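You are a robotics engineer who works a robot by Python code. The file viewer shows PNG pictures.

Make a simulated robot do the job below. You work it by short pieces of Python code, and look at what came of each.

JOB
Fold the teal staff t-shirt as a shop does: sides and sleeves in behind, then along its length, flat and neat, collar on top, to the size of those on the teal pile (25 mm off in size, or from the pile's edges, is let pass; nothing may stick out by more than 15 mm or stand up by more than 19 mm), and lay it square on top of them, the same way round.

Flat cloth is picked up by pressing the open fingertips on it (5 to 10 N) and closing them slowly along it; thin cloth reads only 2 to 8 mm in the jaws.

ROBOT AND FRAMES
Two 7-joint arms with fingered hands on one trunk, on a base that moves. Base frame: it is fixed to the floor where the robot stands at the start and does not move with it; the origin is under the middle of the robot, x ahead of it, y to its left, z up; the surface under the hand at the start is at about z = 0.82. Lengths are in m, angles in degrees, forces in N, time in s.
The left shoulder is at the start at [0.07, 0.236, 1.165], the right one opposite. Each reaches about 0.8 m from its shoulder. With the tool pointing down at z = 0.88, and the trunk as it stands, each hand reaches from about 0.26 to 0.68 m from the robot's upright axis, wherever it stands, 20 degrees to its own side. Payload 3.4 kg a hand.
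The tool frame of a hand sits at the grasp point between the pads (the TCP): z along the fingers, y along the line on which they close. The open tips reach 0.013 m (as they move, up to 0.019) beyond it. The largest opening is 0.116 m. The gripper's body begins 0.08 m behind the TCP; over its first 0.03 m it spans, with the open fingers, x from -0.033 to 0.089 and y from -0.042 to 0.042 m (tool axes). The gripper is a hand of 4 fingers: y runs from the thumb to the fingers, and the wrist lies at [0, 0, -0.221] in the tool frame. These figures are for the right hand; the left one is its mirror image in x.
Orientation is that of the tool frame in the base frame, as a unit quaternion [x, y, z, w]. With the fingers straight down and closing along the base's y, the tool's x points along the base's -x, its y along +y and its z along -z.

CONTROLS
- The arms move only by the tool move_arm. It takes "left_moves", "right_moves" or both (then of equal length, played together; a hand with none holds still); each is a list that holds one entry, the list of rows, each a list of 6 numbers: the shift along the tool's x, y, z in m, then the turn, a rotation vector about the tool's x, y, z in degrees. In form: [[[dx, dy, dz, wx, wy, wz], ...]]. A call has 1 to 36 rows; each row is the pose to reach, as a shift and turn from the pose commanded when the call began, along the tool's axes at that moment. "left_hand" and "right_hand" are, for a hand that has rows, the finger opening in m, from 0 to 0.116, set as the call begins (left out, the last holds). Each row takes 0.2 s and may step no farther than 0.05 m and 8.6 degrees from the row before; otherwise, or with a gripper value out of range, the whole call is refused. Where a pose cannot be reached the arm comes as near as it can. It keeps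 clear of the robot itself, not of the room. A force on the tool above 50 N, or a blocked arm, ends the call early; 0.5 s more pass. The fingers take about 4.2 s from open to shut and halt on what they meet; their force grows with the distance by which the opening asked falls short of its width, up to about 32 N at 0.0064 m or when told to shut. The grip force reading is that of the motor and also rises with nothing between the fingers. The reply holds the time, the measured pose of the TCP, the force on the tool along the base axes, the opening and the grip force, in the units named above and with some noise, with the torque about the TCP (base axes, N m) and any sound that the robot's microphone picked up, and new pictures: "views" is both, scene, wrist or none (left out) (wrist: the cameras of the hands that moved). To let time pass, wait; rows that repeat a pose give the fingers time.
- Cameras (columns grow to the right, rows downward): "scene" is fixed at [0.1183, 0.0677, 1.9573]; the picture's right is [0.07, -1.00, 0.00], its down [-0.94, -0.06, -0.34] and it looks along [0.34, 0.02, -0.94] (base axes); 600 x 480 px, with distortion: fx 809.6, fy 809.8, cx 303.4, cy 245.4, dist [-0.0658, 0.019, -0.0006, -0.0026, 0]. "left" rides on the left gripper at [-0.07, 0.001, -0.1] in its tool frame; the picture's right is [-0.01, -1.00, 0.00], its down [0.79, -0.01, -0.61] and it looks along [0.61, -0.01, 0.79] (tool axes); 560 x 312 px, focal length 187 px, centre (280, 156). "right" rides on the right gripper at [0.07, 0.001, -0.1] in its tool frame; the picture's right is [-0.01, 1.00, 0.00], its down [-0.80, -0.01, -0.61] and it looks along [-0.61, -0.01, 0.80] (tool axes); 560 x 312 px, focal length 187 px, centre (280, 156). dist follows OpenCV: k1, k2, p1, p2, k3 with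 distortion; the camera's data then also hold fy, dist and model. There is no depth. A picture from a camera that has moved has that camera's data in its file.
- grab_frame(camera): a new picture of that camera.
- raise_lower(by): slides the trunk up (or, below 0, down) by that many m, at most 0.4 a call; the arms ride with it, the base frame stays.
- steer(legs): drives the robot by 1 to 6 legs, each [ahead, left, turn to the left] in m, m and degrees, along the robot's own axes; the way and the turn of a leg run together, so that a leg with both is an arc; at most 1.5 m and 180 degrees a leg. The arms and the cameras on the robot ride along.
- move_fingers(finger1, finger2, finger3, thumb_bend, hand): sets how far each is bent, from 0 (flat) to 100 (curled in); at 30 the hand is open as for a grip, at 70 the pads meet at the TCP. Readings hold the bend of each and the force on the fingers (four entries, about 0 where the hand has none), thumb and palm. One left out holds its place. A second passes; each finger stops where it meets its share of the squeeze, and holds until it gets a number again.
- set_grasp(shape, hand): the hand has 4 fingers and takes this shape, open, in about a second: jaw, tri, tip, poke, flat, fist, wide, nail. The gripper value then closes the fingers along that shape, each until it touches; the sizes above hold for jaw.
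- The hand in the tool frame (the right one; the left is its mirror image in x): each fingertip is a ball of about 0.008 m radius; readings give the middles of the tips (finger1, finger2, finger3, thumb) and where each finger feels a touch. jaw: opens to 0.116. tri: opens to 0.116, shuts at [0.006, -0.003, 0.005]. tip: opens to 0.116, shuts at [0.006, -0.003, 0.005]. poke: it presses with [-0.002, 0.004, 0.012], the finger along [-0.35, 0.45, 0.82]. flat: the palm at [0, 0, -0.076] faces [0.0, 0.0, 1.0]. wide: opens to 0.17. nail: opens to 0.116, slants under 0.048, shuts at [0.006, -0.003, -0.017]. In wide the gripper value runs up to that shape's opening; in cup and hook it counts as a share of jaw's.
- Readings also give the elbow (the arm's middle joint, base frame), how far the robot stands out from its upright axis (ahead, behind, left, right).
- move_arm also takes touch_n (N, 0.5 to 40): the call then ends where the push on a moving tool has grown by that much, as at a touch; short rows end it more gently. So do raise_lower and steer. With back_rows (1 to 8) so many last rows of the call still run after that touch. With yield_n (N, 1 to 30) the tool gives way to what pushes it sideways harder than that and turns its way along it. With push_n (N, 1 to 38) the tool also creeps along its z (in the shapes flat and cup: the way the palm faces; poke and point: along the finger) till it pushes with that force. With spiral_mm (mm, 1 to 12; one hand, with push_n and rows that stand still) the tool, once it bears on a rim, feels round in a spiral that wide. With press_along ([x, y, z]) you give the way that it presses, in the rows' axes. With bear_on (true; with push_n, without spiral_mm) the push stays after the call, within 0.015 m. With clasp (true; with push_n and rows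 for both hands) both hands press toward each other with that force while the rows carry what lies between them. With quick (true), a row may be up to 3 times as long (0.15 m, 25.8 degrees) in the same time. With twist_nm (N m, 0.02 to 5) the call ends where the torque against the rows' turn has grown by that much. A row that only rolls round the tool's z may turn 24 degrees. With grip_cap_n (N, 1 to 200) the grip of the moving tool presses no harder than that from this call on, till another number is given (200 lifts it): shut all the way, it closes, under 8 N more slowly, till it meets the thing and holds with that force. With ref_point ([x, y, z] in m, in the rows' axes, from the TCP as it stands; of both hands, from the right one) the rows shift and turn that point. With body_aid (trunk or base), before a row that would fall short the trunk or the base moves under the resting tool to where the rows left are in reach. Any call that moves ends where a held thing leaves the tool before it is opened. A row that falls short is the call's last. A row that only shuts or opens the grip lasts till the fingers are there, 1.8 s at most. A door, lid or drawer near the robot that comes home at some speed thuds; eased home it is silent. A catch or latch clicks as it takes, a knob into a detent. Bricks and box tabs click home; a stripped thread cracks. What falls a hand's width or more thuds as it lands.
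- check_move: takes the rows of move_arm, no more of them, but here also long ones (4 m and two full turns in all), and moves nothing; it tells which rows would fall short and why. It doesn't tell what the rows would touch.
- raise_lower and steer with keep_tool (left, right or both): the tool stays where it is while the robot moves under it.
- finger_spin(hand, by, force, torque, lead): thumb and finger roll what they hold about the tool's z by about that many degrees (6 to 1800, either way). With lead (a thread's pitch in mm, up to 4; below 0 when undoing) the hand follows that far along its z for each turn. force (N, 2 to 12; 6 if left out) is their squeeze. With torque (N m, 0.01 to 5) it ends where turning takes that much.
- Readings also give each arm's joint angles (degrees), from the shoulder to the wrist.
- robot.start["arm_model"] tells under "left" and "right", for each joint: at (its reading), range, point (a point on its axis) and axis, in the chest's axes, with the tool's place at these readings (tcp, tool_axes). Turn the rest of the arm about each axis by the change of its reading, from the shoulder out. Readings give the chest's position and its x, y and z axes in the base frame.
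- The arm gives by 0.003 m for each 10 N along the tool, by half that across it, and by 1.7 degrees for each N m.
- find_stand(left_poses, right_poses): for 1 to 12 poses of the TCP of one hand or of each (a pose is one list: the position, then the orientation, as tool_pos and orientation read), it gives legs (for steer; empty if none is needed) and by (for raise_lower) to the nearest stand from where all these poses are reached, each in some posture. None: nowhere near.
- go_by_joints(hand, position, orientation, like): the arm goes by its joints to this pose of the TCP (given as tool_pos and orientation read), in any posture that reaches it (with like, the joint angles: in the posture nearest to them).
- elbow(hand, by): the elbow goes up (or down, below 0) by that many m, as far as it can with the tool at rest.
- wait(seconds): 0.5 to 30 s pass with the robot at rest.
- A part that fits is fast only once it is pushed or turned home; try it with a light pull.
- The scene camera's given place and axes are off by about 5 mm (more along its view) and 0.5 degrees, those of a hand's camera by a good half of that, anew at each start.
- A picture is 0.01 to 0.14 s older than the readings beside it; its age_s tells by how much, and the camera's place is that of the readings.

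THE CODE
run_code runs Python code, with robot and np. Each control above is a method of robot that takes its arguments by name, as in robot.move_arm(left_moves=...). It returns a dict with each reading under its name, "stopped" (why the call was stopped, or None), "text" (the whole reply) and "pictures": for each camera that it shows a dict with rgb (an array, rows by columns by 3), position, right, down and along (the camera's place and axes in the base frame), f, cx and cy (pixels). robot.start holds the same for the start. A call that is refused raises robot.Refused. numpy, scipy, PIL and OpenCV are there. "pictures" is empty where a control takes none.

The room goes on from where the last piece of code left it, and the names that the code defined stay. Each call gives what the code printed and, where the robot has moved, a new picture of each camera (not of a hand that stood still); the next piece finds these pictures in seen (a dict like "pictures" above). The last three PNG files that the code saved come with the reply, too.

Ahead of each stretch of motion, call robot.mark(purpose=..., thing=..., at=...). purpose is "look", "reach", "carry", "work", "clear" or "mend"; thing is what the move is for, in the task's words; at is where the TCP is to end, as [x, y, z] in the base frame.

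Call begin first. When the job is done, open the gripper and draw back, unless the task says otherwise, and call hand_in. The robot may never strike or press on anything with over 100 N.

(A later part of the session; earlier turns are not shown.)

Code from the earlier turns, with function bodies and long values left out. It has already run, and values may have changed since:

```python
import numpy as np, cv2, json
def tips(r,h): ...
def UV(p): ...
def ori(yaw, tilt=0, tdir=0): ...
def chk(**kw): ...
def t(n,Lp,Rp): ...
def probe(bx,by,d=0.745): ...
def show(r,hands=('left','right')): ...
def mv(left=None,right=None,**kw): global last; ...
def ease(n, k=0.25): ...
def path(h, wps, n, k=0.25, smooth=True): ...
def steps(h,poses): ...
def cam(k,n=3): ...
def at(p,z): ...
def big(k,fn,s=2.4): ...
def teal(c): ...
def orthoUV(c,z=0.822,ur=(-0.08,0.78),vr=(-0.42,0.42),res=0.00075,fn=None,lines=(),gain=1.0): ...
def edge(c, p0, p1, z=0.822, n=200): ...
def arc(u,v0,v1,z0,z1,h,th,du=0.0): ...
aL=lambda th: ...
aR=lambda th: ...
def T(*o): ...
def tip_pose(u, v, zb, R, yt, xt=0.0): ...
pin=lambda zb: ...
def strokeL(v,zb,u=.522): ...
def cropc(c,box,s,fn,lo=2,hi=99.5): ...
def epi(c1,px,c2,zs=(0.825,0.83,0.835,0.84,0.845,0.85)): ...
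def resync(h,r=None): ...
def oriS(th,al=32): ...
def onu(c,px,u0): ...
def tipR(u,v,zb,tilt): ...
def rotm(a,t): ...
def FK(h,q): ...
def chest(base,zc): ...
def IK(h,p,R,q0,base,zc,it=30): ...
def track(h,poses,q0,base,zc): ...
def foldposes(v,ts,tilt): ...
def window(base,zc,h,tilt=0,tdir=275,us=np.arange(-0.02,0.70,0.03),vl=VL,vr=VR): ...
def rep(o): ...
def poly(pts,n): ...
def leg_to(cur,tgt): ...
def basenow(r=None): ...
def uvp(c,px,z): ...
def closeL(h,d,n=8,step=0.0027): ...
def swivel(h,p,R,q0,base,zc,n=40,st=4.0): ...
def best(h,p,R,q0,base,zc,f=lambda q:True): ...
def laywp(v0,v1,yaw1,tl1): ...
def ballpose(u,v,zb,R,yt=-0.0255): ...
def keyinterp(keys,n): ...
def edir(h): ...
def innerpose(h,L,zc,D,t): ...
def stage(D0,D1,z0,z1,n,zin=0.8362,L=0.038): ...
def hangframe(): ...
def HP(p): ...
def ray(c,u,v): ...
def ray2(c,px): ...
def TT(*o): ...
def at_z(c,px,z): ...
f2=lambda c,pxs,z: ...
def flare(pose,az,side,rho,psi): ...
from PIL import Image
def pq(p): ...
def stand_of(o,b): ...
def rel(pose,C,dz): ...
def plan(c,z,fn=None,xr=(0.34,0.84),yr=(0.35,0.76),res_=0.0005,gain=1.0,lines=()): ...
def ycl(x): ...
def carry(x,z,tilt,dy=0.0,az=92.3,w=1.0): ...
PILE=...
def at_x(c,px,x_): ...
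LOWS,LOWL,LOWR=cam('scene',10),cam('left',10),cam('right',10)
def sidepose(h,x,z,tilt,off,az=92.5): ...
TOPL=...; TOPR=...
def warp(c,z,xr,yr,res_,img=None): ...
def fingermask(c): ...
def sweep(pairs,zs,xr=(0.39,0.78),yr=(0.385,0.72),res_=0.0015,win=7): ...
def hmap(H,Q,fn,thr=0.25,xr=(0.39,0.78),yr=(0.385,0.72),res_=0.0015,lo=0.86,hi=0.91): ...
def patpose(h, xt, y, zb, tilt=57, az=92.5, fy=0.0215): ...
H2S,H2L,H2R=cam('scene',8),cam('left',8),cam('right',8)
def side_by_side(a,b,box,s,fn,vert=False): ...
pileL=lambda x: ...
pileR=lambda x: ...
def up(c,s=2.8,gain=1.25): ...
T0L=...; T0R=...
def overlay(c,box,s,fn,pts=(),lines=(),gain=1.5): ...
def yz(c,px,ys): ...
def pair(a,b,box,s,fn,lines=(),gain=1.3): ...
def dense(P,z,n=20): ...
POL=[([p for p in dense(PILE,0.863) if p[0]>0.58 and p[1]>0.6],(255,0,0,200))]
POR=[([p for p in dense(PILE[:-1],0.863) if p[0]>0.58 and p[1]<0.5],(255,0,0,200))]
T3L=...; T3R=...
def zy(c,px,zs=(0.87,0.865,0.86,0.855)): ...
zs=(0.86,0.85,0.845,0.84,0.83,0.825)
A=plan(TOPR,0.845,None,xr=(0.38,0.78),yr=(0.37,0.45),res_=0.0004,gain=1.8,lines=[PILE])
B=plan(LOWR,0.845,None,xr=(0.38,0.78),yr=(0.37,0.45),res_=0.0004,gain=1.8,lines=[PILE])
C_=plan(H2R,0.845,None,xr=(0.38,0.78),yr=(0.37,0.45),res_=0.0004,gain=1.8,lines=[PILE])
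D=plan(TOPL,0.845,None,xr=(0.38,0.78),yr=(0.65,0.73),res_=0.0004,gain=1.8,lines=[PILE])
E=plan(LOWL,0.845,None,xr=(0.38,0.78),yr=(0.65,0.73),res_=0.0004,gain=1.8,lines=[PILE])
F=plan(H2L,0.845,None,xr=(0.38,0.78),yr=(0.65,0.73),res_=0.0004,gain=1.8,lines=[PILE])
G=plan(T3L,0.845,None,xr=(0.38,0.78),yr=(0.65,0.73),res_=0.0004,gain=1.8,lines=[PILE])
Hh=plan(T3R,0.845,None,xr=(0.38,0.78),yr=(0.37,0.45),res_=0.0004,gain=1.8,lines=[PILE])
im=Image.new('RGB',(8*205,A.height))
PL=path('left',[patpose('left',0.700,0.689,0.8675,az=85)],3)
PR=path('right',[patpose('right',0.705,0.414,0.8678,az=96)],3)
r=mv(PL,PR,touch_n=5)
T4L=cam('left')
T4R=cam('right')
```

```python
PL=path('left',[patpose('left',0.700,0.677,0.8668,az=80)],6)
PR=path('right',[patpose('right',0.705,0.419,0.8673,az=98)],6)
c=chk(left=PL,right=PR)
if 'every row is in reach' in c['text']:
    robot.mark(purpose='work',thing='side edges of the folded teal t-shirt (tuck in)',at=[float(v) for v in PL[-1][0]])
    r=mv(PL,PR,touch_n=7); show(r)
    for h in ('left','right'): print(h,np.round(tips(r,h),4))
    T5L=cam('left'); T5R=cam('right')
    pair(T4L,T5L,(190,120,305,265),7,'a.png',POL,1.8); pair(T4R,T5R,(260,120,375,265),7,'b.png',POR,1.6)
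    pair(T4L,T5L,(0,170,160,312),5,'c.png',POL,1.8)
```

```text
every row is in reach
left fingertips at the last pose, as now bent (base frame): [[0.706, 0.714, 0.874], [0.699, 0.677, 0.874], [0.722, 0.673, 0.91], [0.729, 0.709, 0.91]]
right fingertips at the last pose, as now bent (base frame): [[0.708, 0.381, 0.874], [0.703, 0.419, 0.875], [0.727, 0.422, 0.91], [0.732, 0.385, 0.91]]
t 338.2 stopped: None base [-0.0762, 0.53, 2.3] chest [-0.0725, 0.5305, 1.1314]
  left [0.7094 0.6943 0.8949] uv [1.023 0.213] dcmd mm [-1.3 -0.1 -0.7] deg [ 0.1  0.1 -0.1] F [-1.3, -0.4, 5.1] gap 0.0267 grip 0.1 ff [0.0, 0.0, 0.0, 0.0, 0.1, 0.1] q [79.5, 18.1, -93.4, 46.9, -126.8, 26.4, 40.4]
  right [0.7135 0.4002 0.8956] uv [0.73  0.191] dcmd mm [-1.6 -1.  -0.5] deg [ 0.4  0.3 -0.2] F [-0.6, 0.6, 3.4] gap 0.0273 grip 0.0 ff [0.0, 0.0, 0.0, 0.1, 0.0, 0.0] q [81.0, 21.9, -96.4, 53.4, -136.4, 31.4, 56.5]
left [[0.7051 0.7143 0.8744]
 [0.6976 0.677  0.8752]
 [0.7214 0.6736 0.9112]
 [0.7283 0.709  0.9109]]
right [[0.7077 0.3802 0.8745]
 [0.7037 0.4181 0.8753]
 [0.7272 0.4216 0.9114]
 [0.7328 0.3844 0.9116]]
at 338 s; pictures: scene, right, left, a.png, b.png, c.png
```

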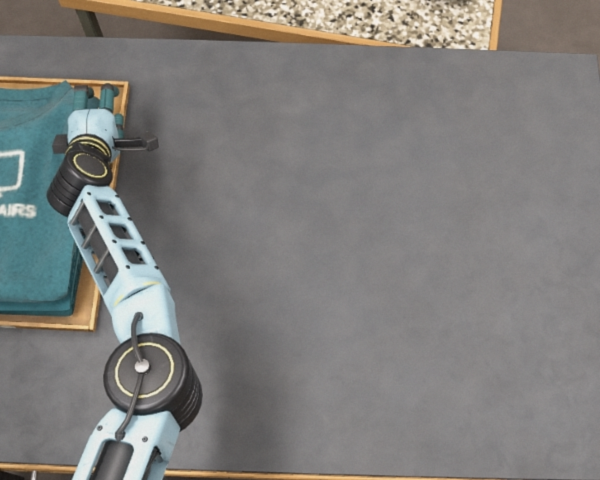

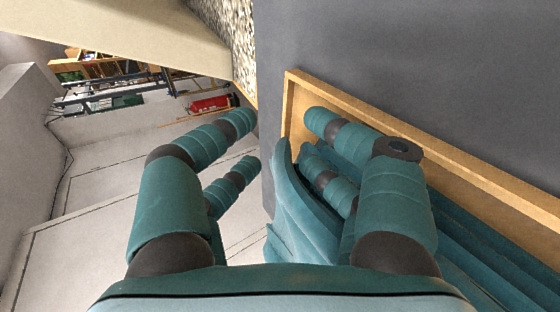

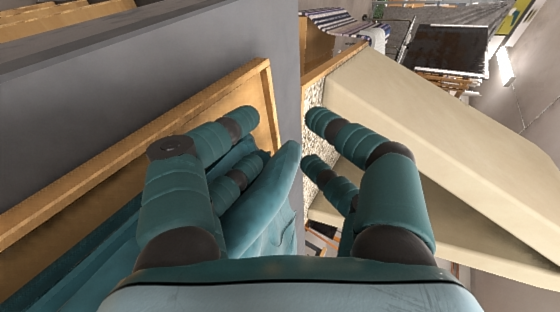

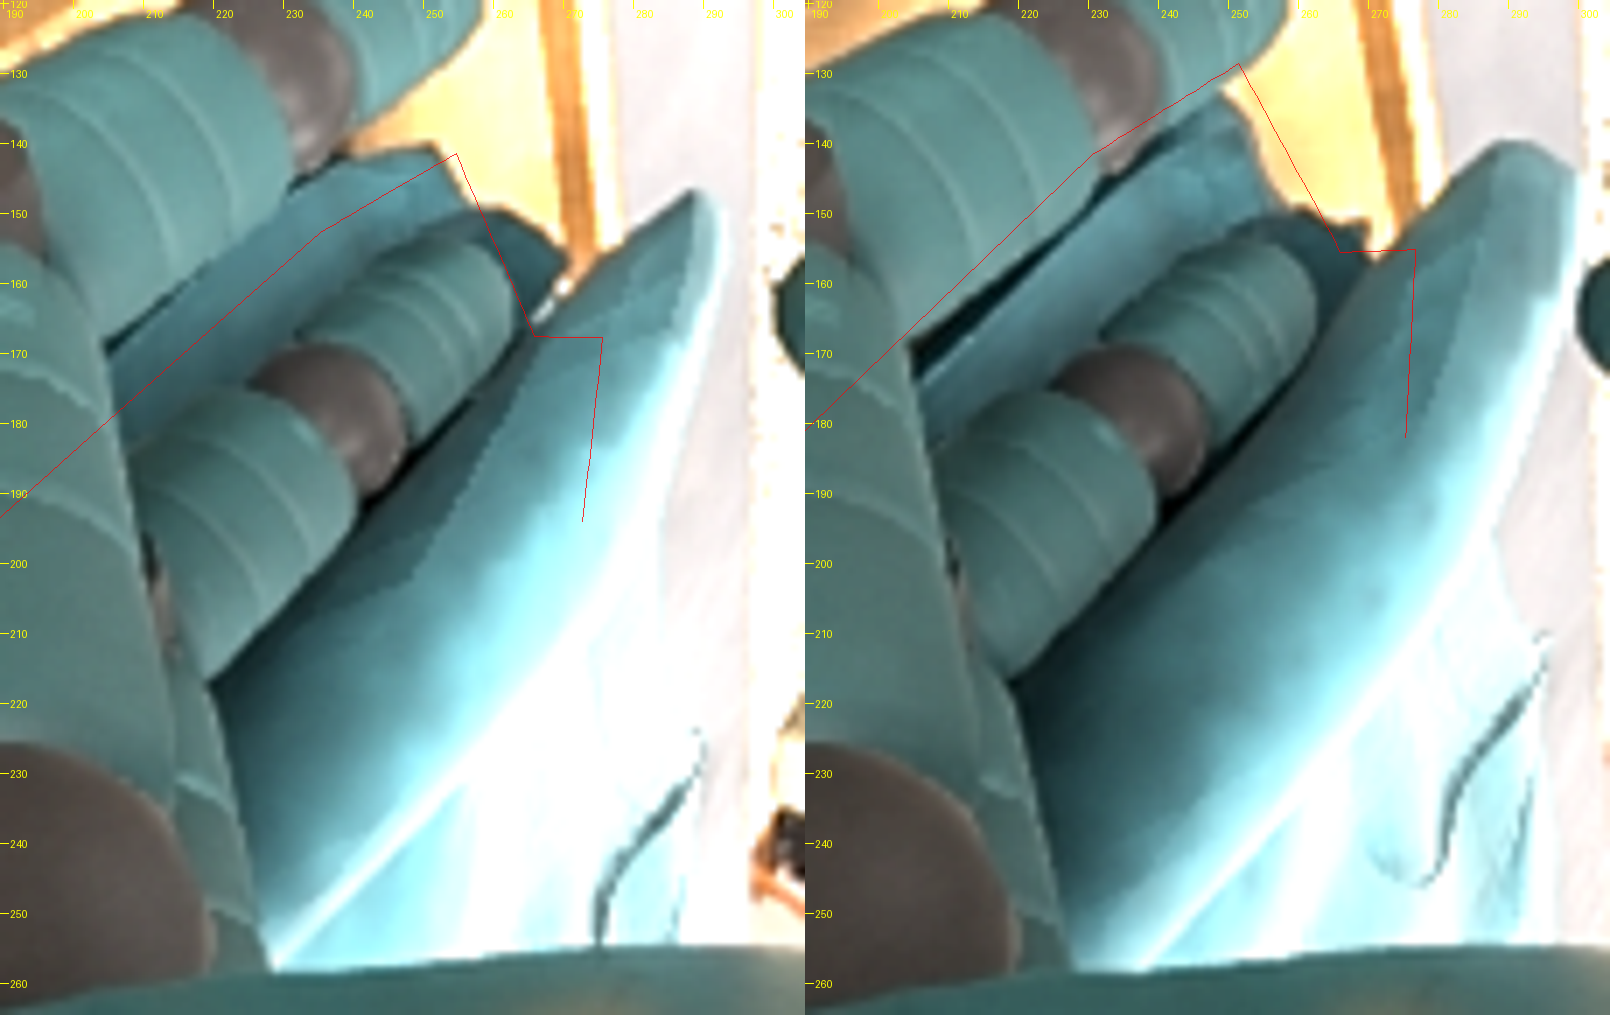

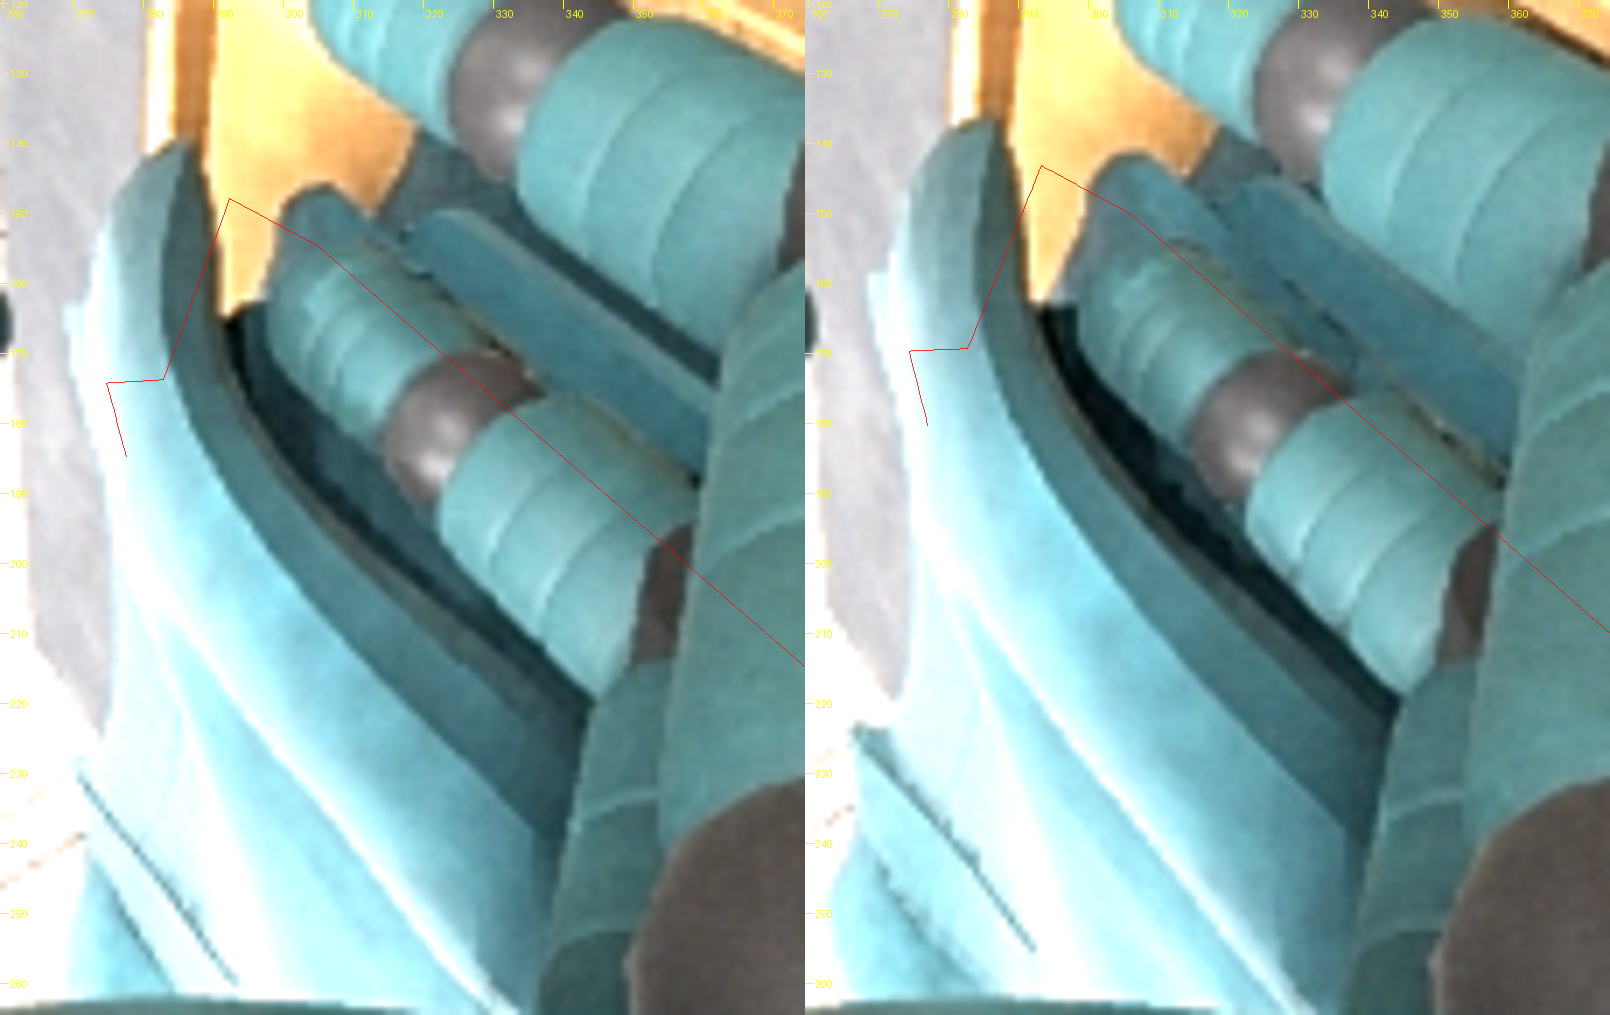

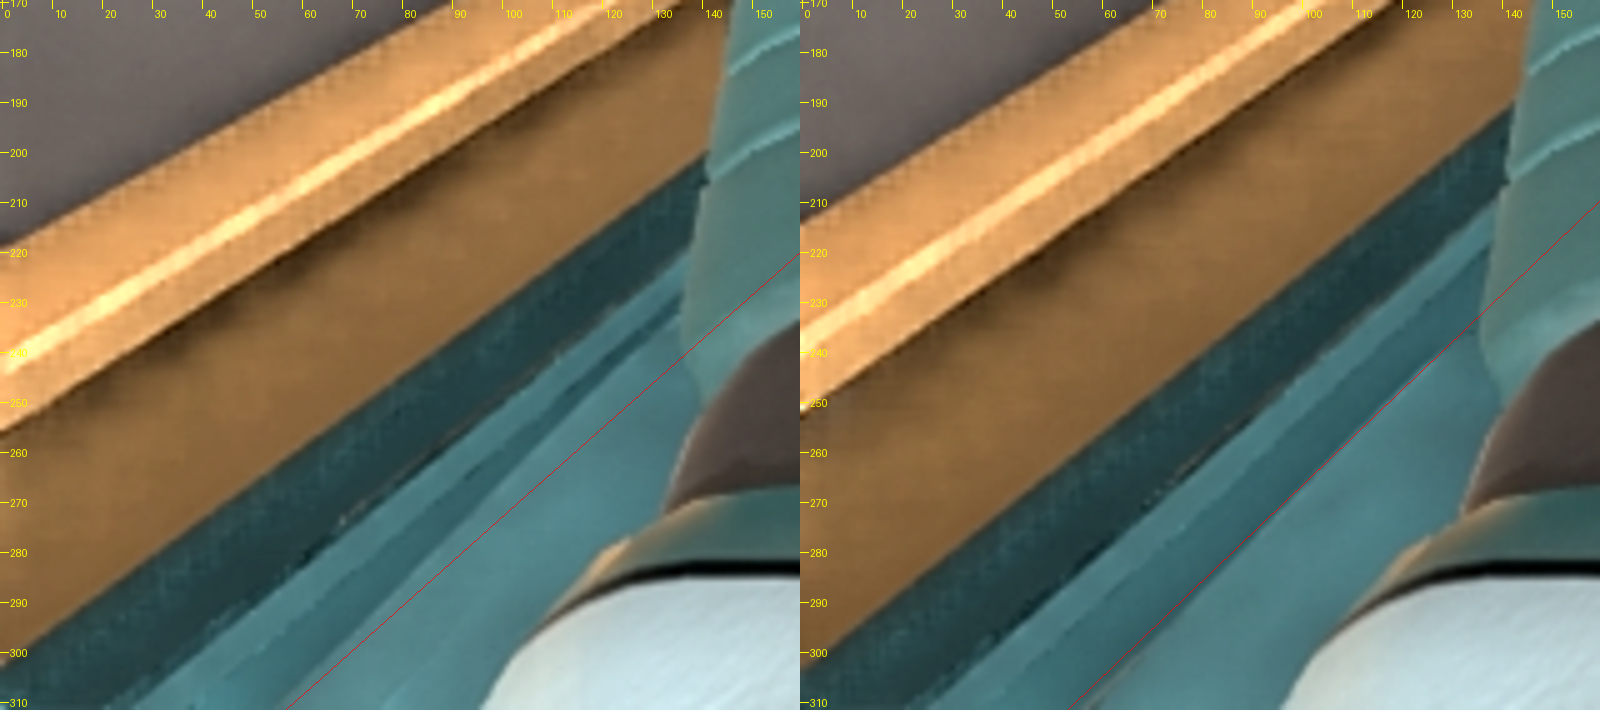

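```python
PL=path('left',[patpose('left',0.700,0.679,0.877,az=80),patpose('left',0.698,0.697,0.884,az=83),patpose('left',0.692,0.708,0.900,az=87),patpose('left',0.683,0.699,0.916,az=90),patpose('left',0.675,0.682,0.915)],12)
PR=path('right',[patpose('right',0.705,0.418,0.877,az=98),patpose('right',0.704,0.402,0.884,az=97),patpose('right',0.699,0.393,0.900,az=95),patpose('right',0.691,0.404,0.916,az=94),patpose('right',0.685,0.424,0.915)],12)
c=chk(left=PL,right=PR)
if 'every row is in reach' in c['text']:
    robot.mark(purpose='clear',thing='side edges of the folded teal t-shirt',at=[float(v) for v in PL[-1][0]])
    r=mv(PL,PR); show(r)
    H3S=cam('scene'); H3L=cam('left'); H3R=cam('right')
    pair(H2L,H3L,(0,80,290,312),3.3,'a.png',POL,1.6); pair(H2R,H3R,(270,80,560,312),3.3,'b.png',POR,1.3)
    pair(H2S,H3S,(0,60,160,330),4.5,'c.png')
```

```text
every row is in reach
left fingertips at the last pose, as now bent (base frame): [[0.672, 0.72, 0.922], [0.673, 0.682, 0.923], [0.697, 0.683, 0.958], [0.696, 0.72, 0.958]]
right fingertips at the last pose, as now bent (base frame): [[0.684, 0.386, 0.922], [0.684, 0.424, 0.922], [0.708, 0.425, 0.958], [0.709, 0.388, 0.958]]
t 341.0 stopped: None base [-0.0762, 0.53, 2.3] chest [-0.0719, 0.5307, 1.1327]
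  left [0.6802 0.701  0.9428] uv [1.032 0.184] dcmd mm [-1.5 -0.3 -1. ] deg [-0.  -0.  -0.2] F [-2.0, -2.0, 3.6] gap 0.0262 grip 0.1 ff [0.0, 0.0, 0.0, 0.0, 0.0, 0.0] q [83.1, 24.0, -91.2, 65.8, -144.4, 47.2, 65.2]
  right [0.6919 0.4048 0.9422] uv [0.736 0.17 ] dcmd mm [-1.4 -0.5 -1.6] deg [ 0.4  0.1 -0.2] F [-0.9, 2.2, 0.9] gap 0.0275 grip 0.1 ff [0.1, 0.1, 0.0, 0.0, 0.0, 0.0] q [85.7, 26.1, -95.7, 66.7, -141.5, 44.6, 66.6]
at 341 s; pictures: scene, right, left, a.png, b.png, c.png
```

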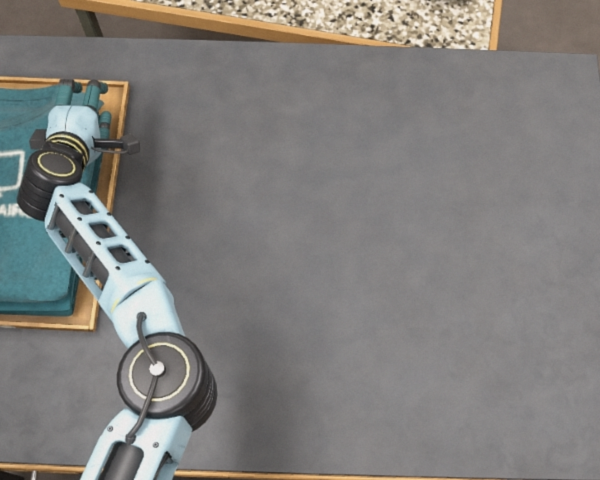

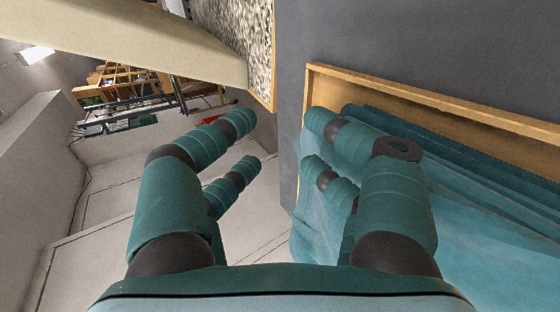

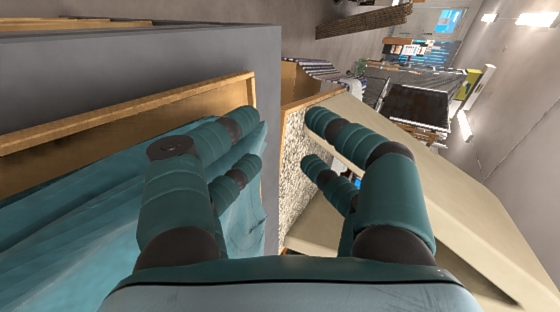

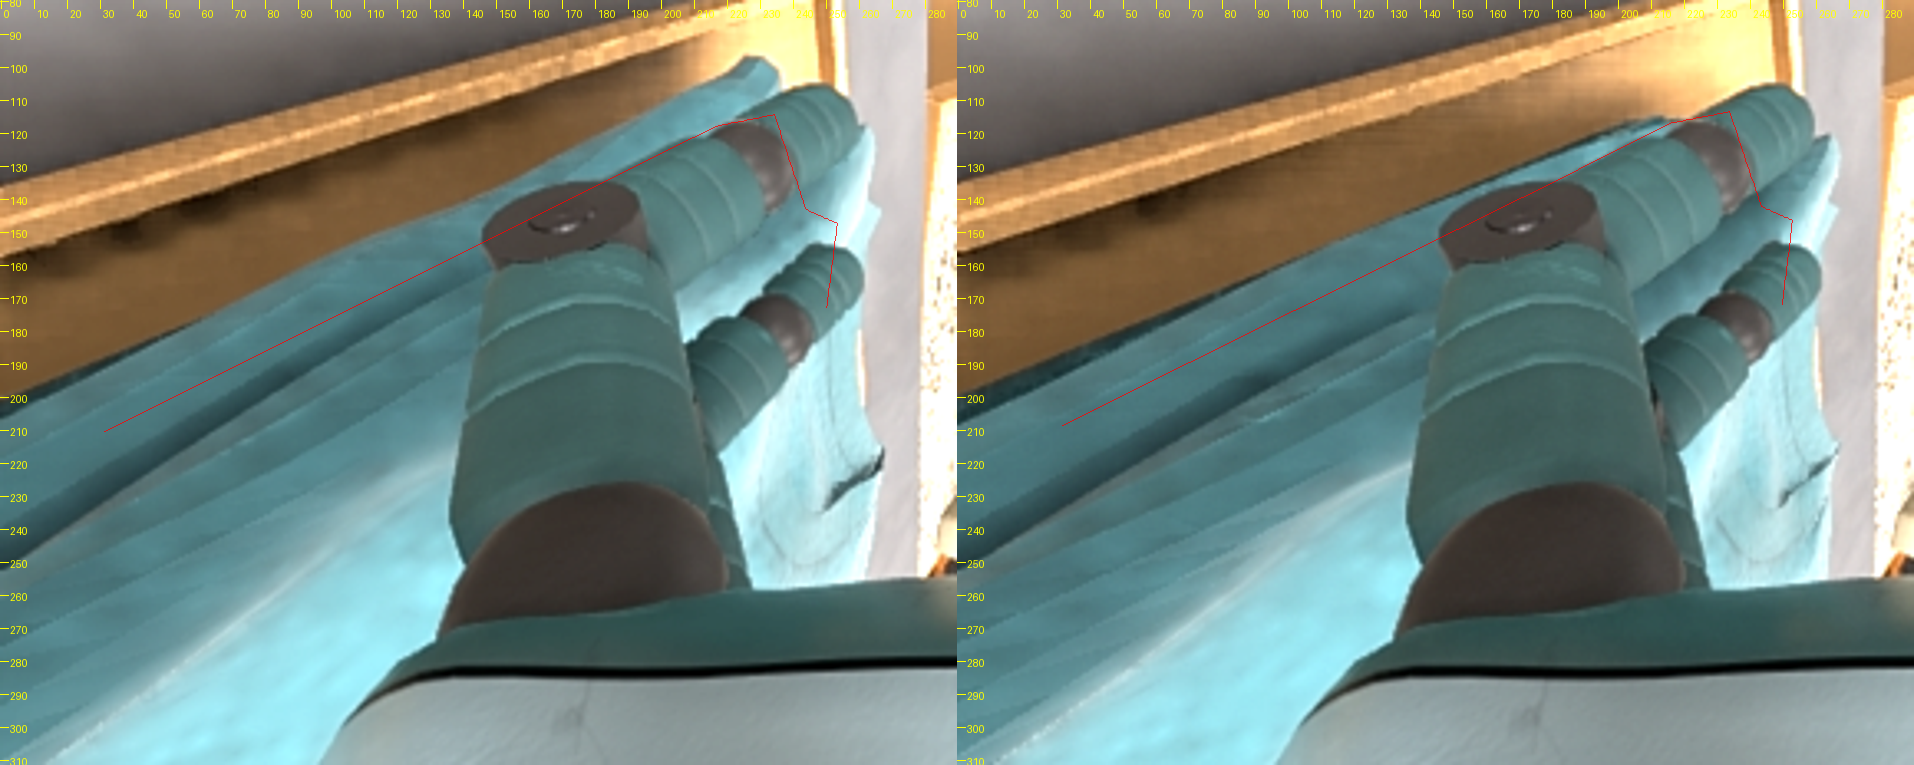

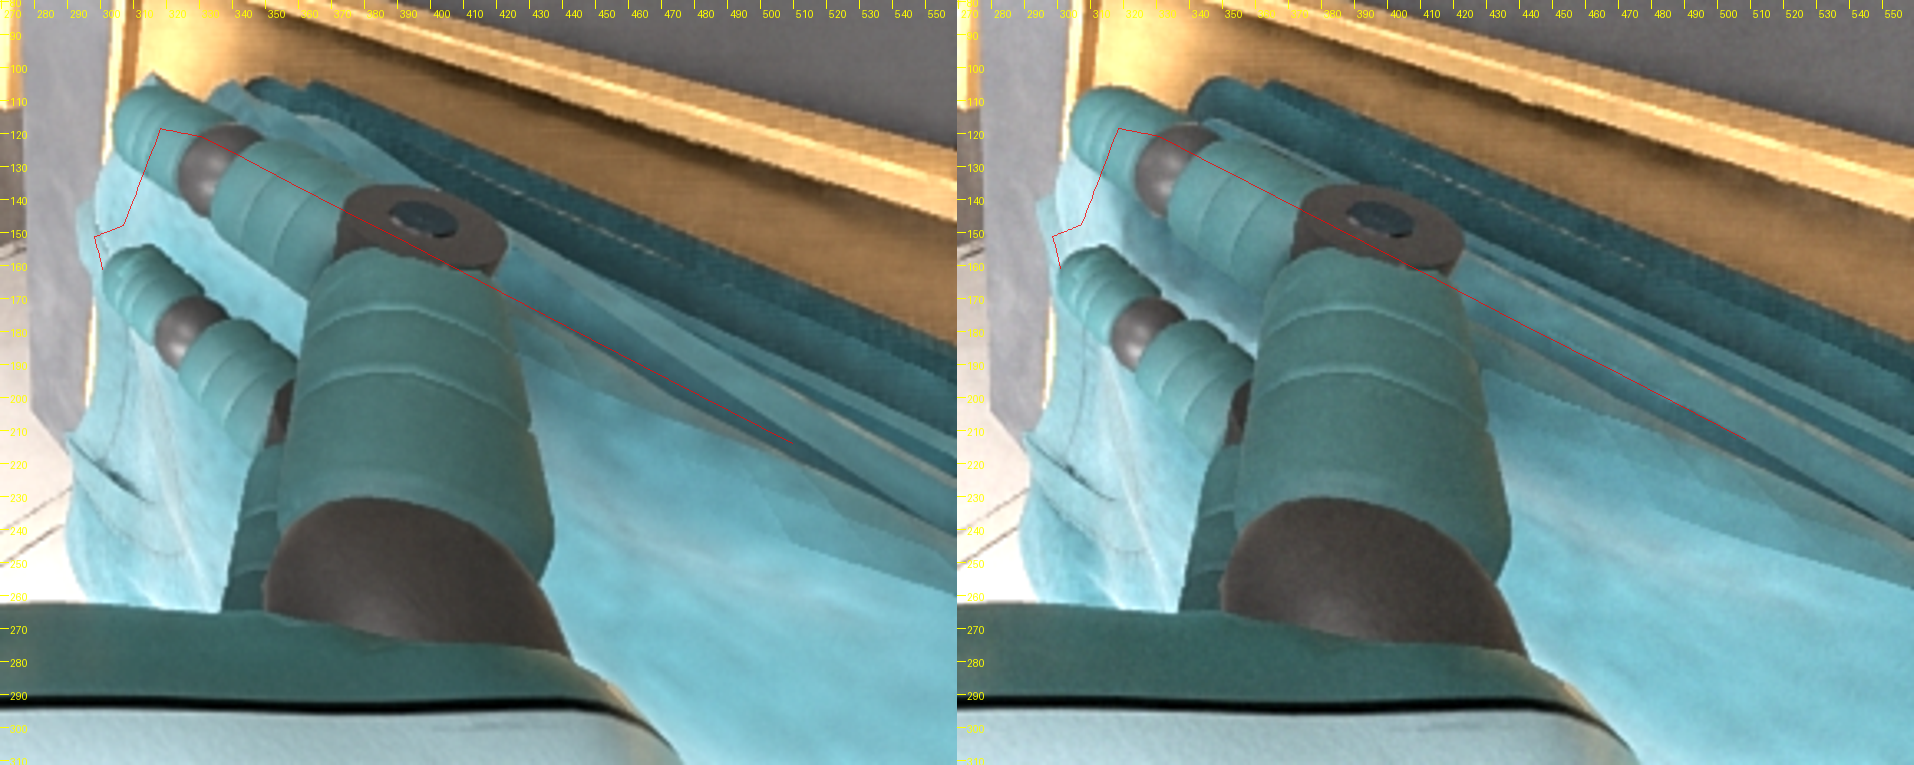

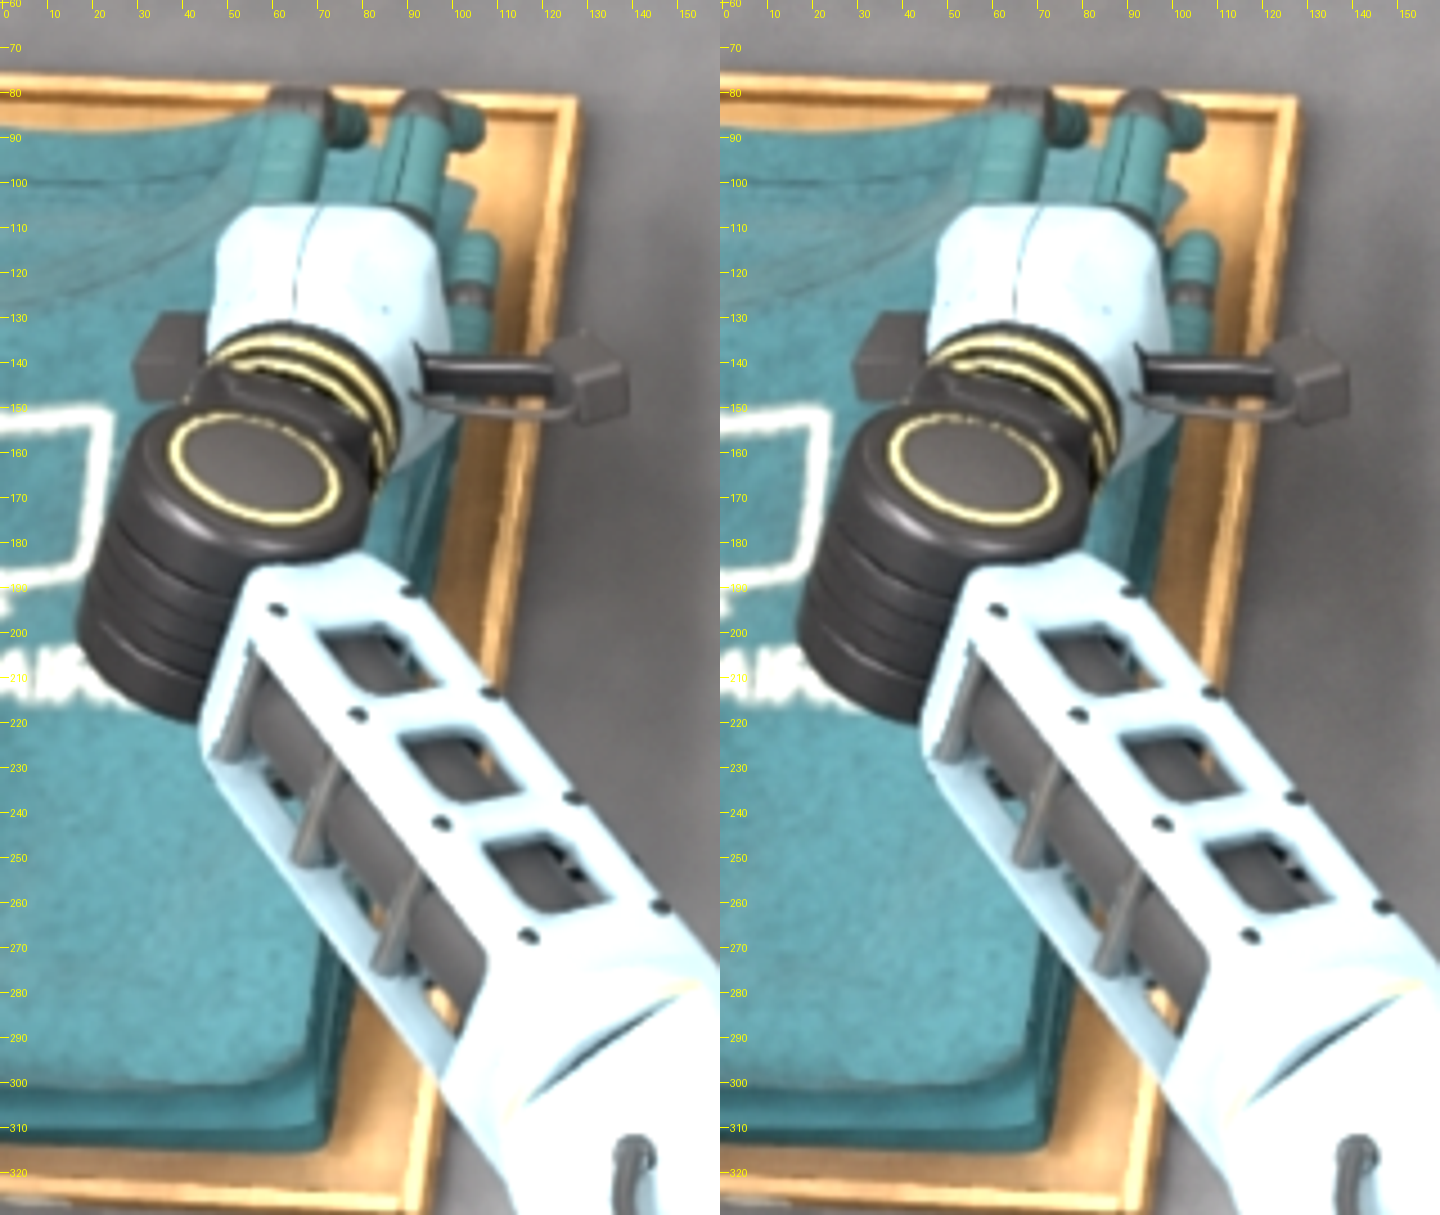

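```python
overlay(H3L,(0,90,280,312),6,'a.png',lines=POL,gain=1.7); overlay(H3R,(280,90,560,312),6,'b.png',lines=POR,gain=1.25)
```

```text
at 341 s; pictures: a.png, b.png
```

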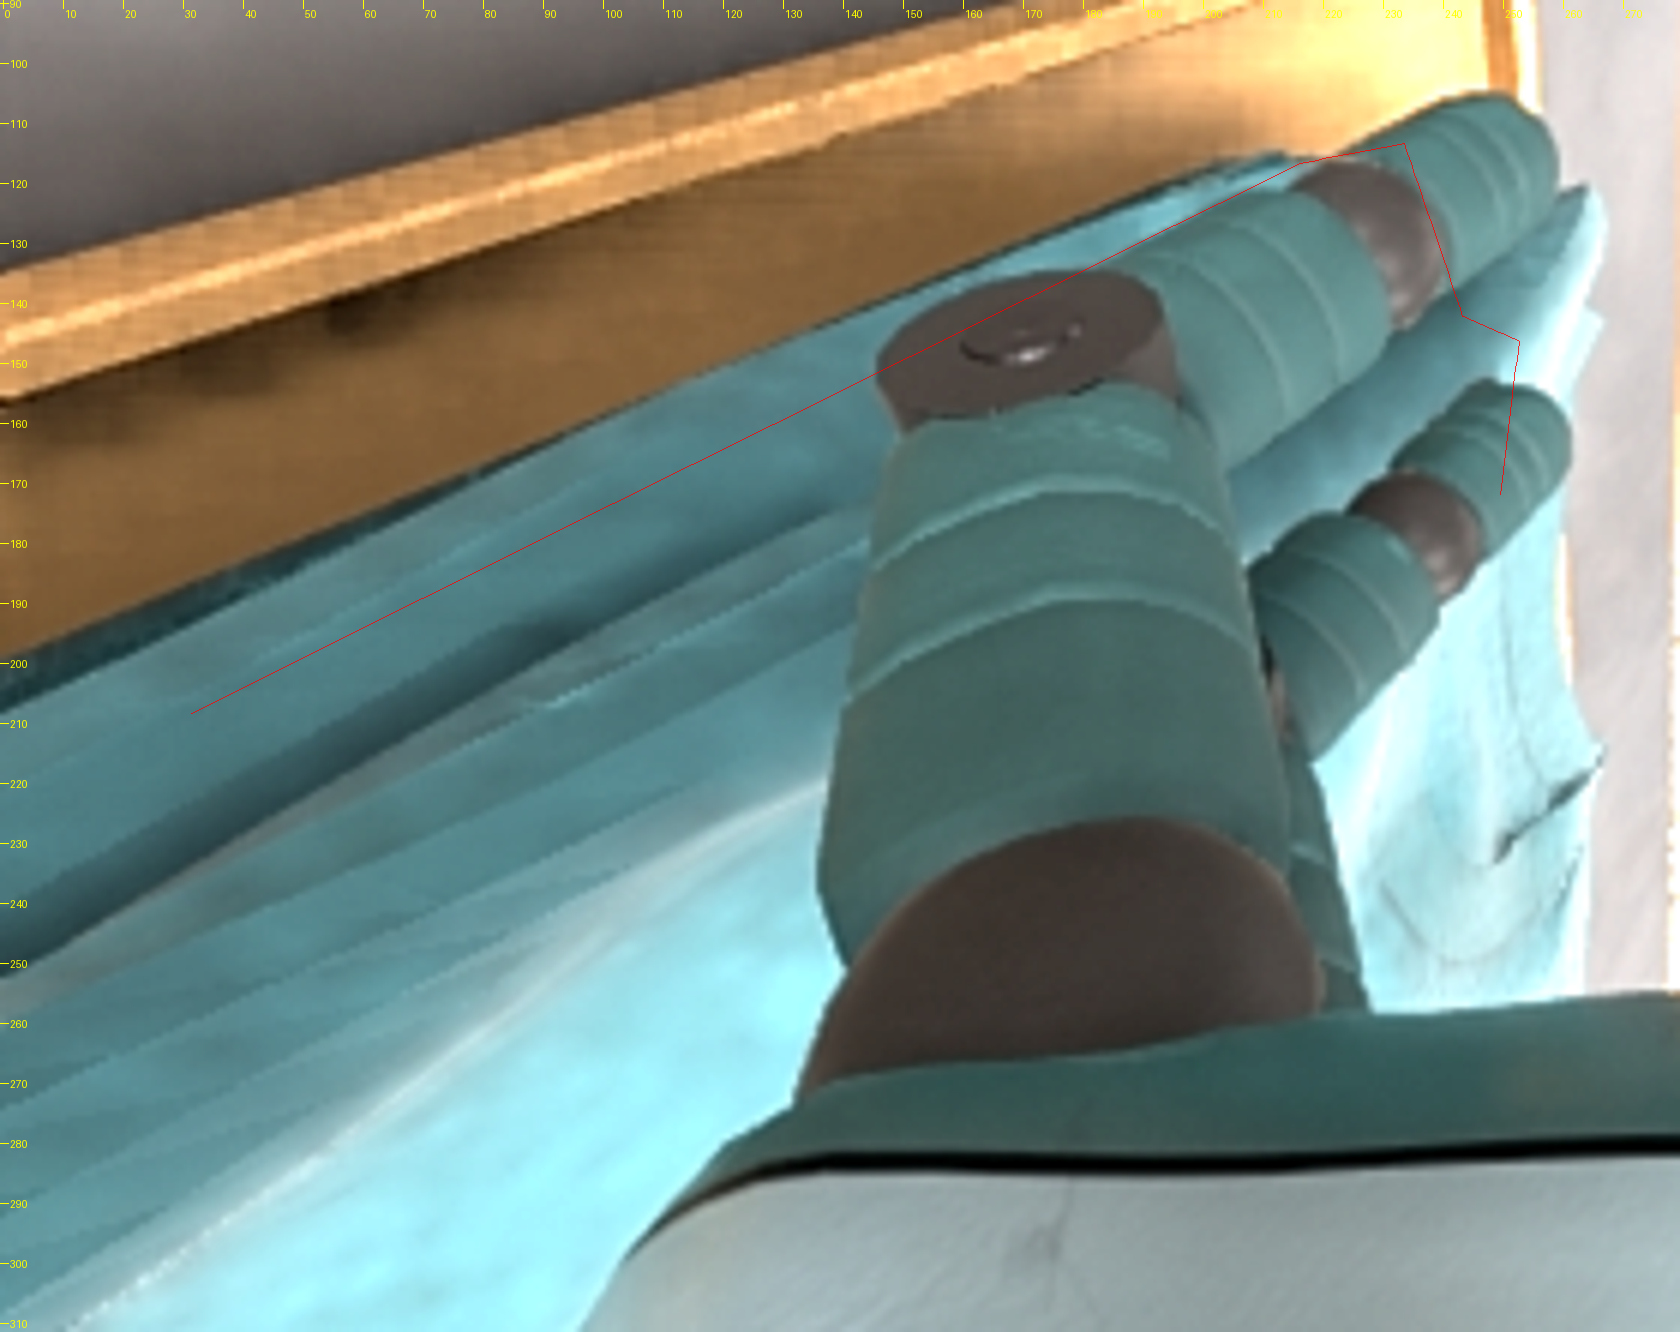

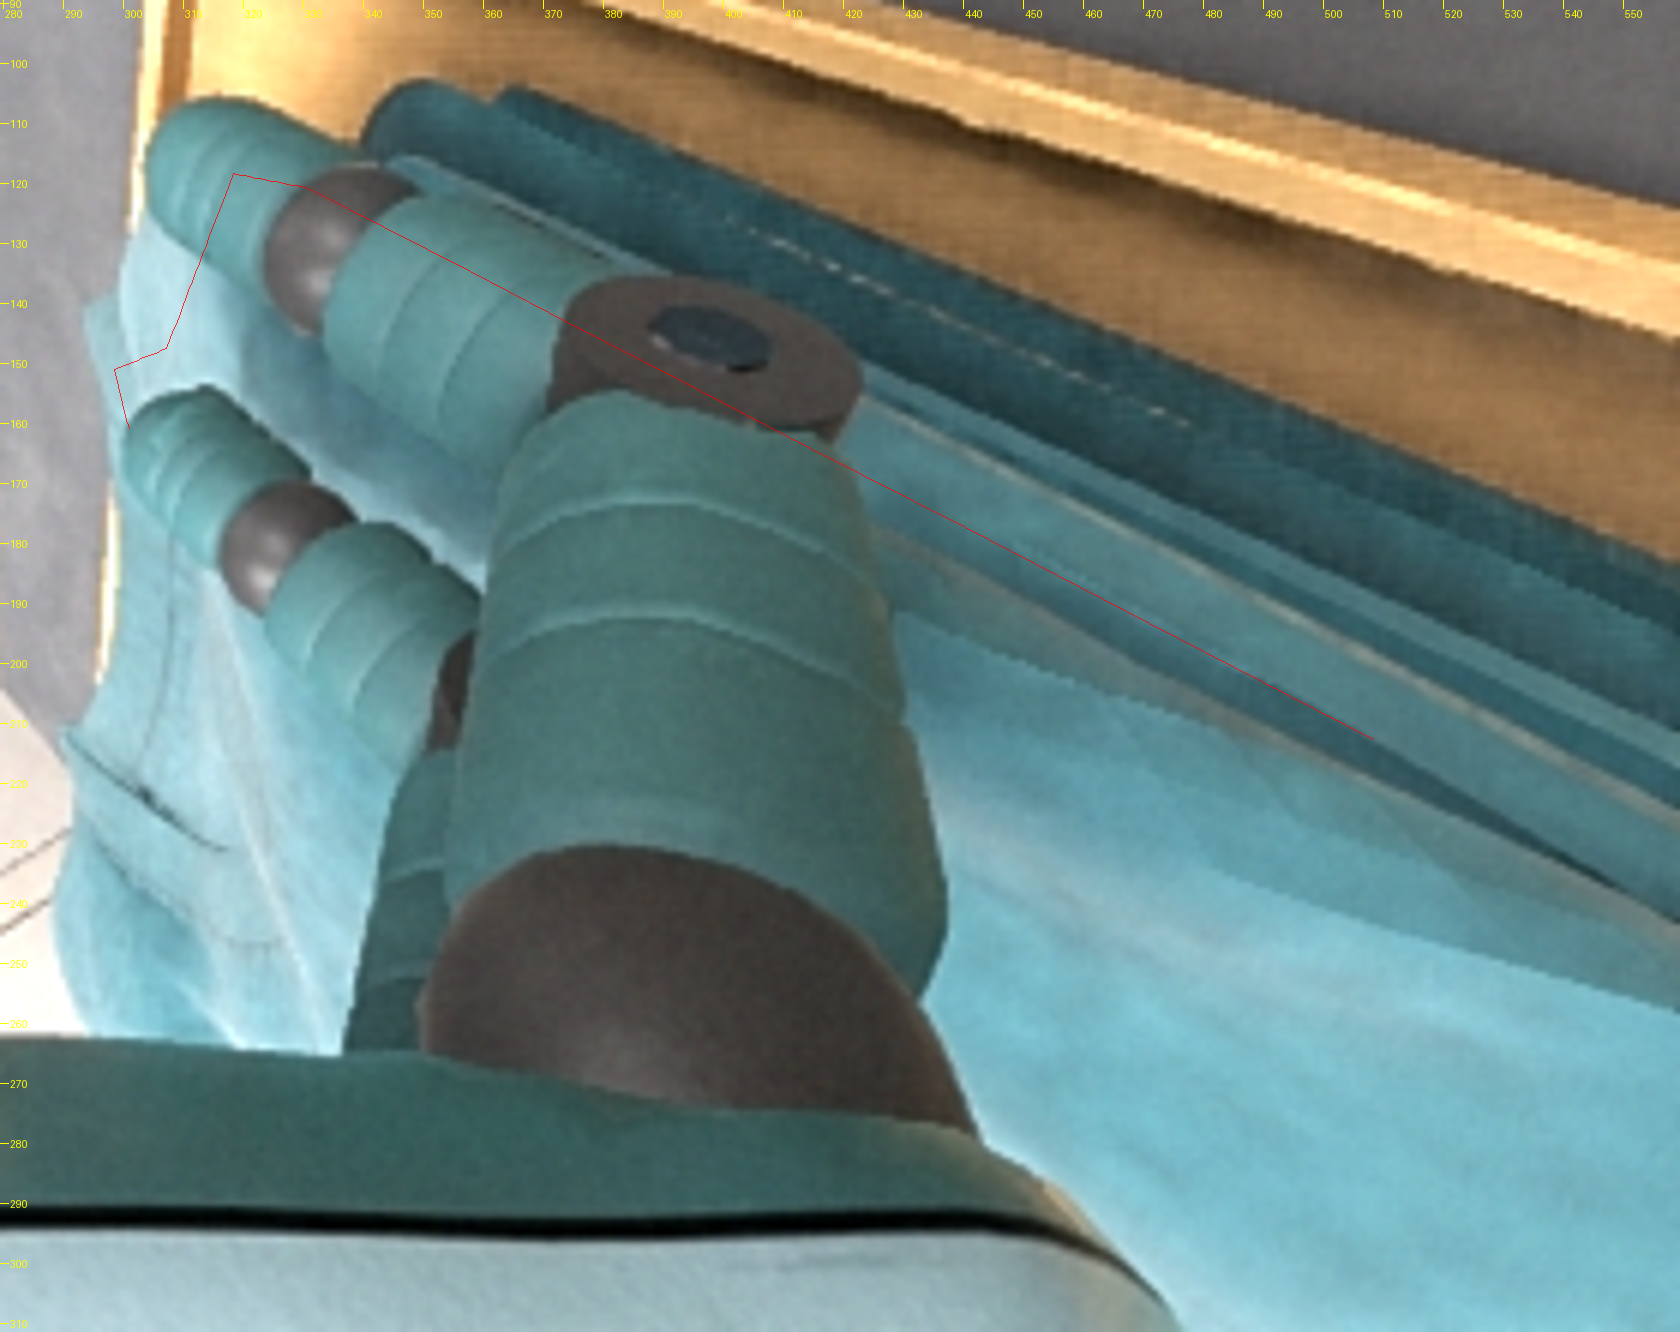

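```python
zs=(0.87,0.865,0.86,0.855,0.85,0.845)
print('R strip H3',zy(H3R,(470,172),zs)); print('R strip T3',zy(T3R,(470,254),zs))
print('L strip T3',zy(T3L,(100,247),zs)); print('L strip T5',zy(T5L,(100,244),zs))
for px in ((430,159),(470,180),(520,206),(555,224)): print('R hem',px,zy(H3R,px,(0.872,0.866,0.86)))
for px in ((200,119),(160,135),(120,151),(80,169),(40,189),(5,206)): print('L hem',px,zy(H3L,px,(0.872,0.866,0.86)),round(pileL(at_z(H3L,px,0.866)[0]),3))
for px in ((135,174),(90,197),(50,222),(5,250)): print('L top',px,zy(H3L,px,(0.89,0.885,0.88)))
for px in ((430,180),(470,202),(520,226),(555,242)): print('R top',px,zy(H3R,px,(0.89,0.885,0.88)))
```

```text
R strip H3 [[0.616, 0.4, 0.87], [0.616, 0.403, 0.865], [0.616, 0.406, 0.86], [0.617, 0.408, 0.855], [0.617, 0.411, 0.85], [0.617, 0.414, 0.845]]
R strip T3 [[0.619, 0.39, 0.87], [0.618, 0.394, 0.865], [0.616, 0.399, 0.86], [0.615, 0.403, 0.855], [0.614, 0.408, 0.85], [0.613, 0.413, 0.845]]
L strip T3 [[0.617, 0.707, 0.87], [0.616, 0.702, 0.865], [0.616, 0.697, 0.86], [0.615, 0.693, 0.855], [0.614, 0.688, 0.85], [0.613, 0.683, 0.845]]
L strip T5 [[0.621, 0.706, 0.87], [0.62, 0.702, 0.865], [0.618, 0.697, 0.86], [0.617, 0.693, 0.855], [0.616, 0.688, 0.85], [0.615, 0.684, 0.845]]
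R hem (430, 159) [[0.634, 0.403, 0.872], [0.635, 0.406, 0.866], [0.636, 0.41, 0.86]]
R hem (470, 180) [[0.614, 0.403, 0.872], [0.614, 0.407, 0.866], [0.614, 0.41, 0.86]]
R hem (520, 206) [[0.594, 0.403, 0.872], [0.594, 0.407, 0.866], [0.593, 0.41, 0.86]]
R hem (555, 224) [[0.584, 0.403, 0.872], [0.582, 0.407, 0.866], [0.581, 0.41, 0.86]]
L hem (200, 119) [[0.677, 0.703, 0.872], [0.681, 0.7, 0.866], [0.685, 0.697, 0.86]] 0.694
L hem (160, 135) [[0.645, 0.703, 0.872], [0.648, 0.7, 0.866], [0.65, 0.697, 0.86]] 0.692
L hem (120, 151) [[0.622, 0.703, 0.872], [0.623, 0.7, 0.866], [0.624, 0.697, 0.86]] 0.69
L hem (80, 169) [[0.603, 0.702, 0.872], [0.603, 0.699, 0.866], [0.604, 0.696, 0.86]] 0.689
L hem (40, 189) [[0.588, 0.7, 0.872], [0.587, 0.697, 0.866], [0.587, 0.694, 0.86]] 0.688
L hem (5, 206) [[0.577, 0.699, 0.872], [0.576, 0.696, 0.866], [0.575, 0.693, 0.86]] 0.688
L top (135, 174) [[0.619, 0.697, 0.89], [0.62, 0.693, 0.885], [0.621, 0.69, 0.88]]
L top (90, 197) [[0.599, 0.696, 0.89], [0.599, 0.693, 0.885], [0.599, 0.69, 0.88]]
L top (50, 222) [[0.584, 0.694, 0.89], [0.583, 0.691, 0.885], [0.583, 0.687, 0.88]]
L top (5, 250) [[0.571, 0.692, 0.89], [0.569, 0.689, 0.885], [0.568, 0.685, 0.88]]
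R top (430, 180) [[0.625, 0.403, 0.89], [0.626, 0.406, 0.885], [0.627, 0.41, 0.88]]
R top (470, 202) [[0.608, 0.402, 0.89], [0.608, 0.406, 0.885], [0.608, 0.409, 0.88]]
R top (520, 226) [[0.592, 0.4, 0.89], [0.591, 0.404, 0.885], [0.59, 0.407, 0.88]]
R top (555, 242) [[0.584, 0.399, 0.89], [0.582, 0.402, 0.885], [0.581, 0.406, 0.88]]
at 341 s; pictures: none, as the robot has not moved
```

```python
def gp_(x,y,z,az,tilt): return (np.array([x,y,z]),ori(az,tilt,az-90))
PL=path('left',[gp_(0.63,0.732,0.946,86,60),gp_(0.565,0.752,0.928,78,65),gp_(0.525,0.752,0.910,74,68)],11)
PR=path('right',[gp_(0.64,0.372,0.946,99,60),gp_(0.58,0.348,0.928,107,65),gp_(0.54,0.344,0.910,111,68)],11)
c=chk(left=PL,right=PR)
print(steps('left',PL),steps('right',PR))
for h,P_ in (('left',PL),('right',PR)):
    fx=0.019 if h=='left' else -0.019
    print(h,[np.round(p+R@np.array([fx,0.043,0.005]),3).tolist() for p,R in P_])
    p,R=P_[-1]; print('knuckle',np.round(p+R@np.array([-fx,0.07,-0.042]),3),'wrist',np.round(p+R@np.array([0,0,-0.221]),3))
```

```text
every row is in reach
left fingertips at the last pose, as now bent (base frame): [[0.526, 0.771, 0.887], [0.515, 0.735, 0.886], [0.531, 0.73, 0.927], [0.541, 0.766, 0.927]]
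right fingertips at the last pose, as now bent (base frame): [[0.541, 0.325, 0.886], [0.529, 0.361, 0.886], [0.544, 0.366, 0.927], [0.557, 0.332, 0.927]]
(np.float64(0.021), np.float64(2.8)) (np.float64(0.021), np.float64(2.8))
left [[0.66, 0.684, 0.905], [0.65, 0.691, 0.906], [0.633, 0.702, 0.906], [0.615, 0.713, 0.906], [0.597, 0.721, 0.904], [0.578, 0.729, 0.899], [0.559, 0.735, 0.891], [0.54, 0.736, 0.884], [0.523, 0.737, 0.876], [0.512, 0.737, 0.87], [0.509, 0.737, 0.868]]
knuckle [0.468 0.788 0.861] wrist [0.328 0.808 0.993]
right [[0.67, 0.421, 0.905], [0.66, 0.414, 0.906], [0.643, 0.402, 0.906], [0.625, 0.391, 0.906], [0.607, 0.381, 0.905], [0.59, 0.372, 0.899], [0.572, 0.365, 0.891], [0.554, 0.361, 0.884], [0.537, 0.358, 0.876], [0.526, 0.358, 0.87], [0.522, 0.358, 0.868]]
knuckle [0.486 0.303 0.861] wrist [0.349 0.271 0.993]
at 341 s; pictures: scene
```

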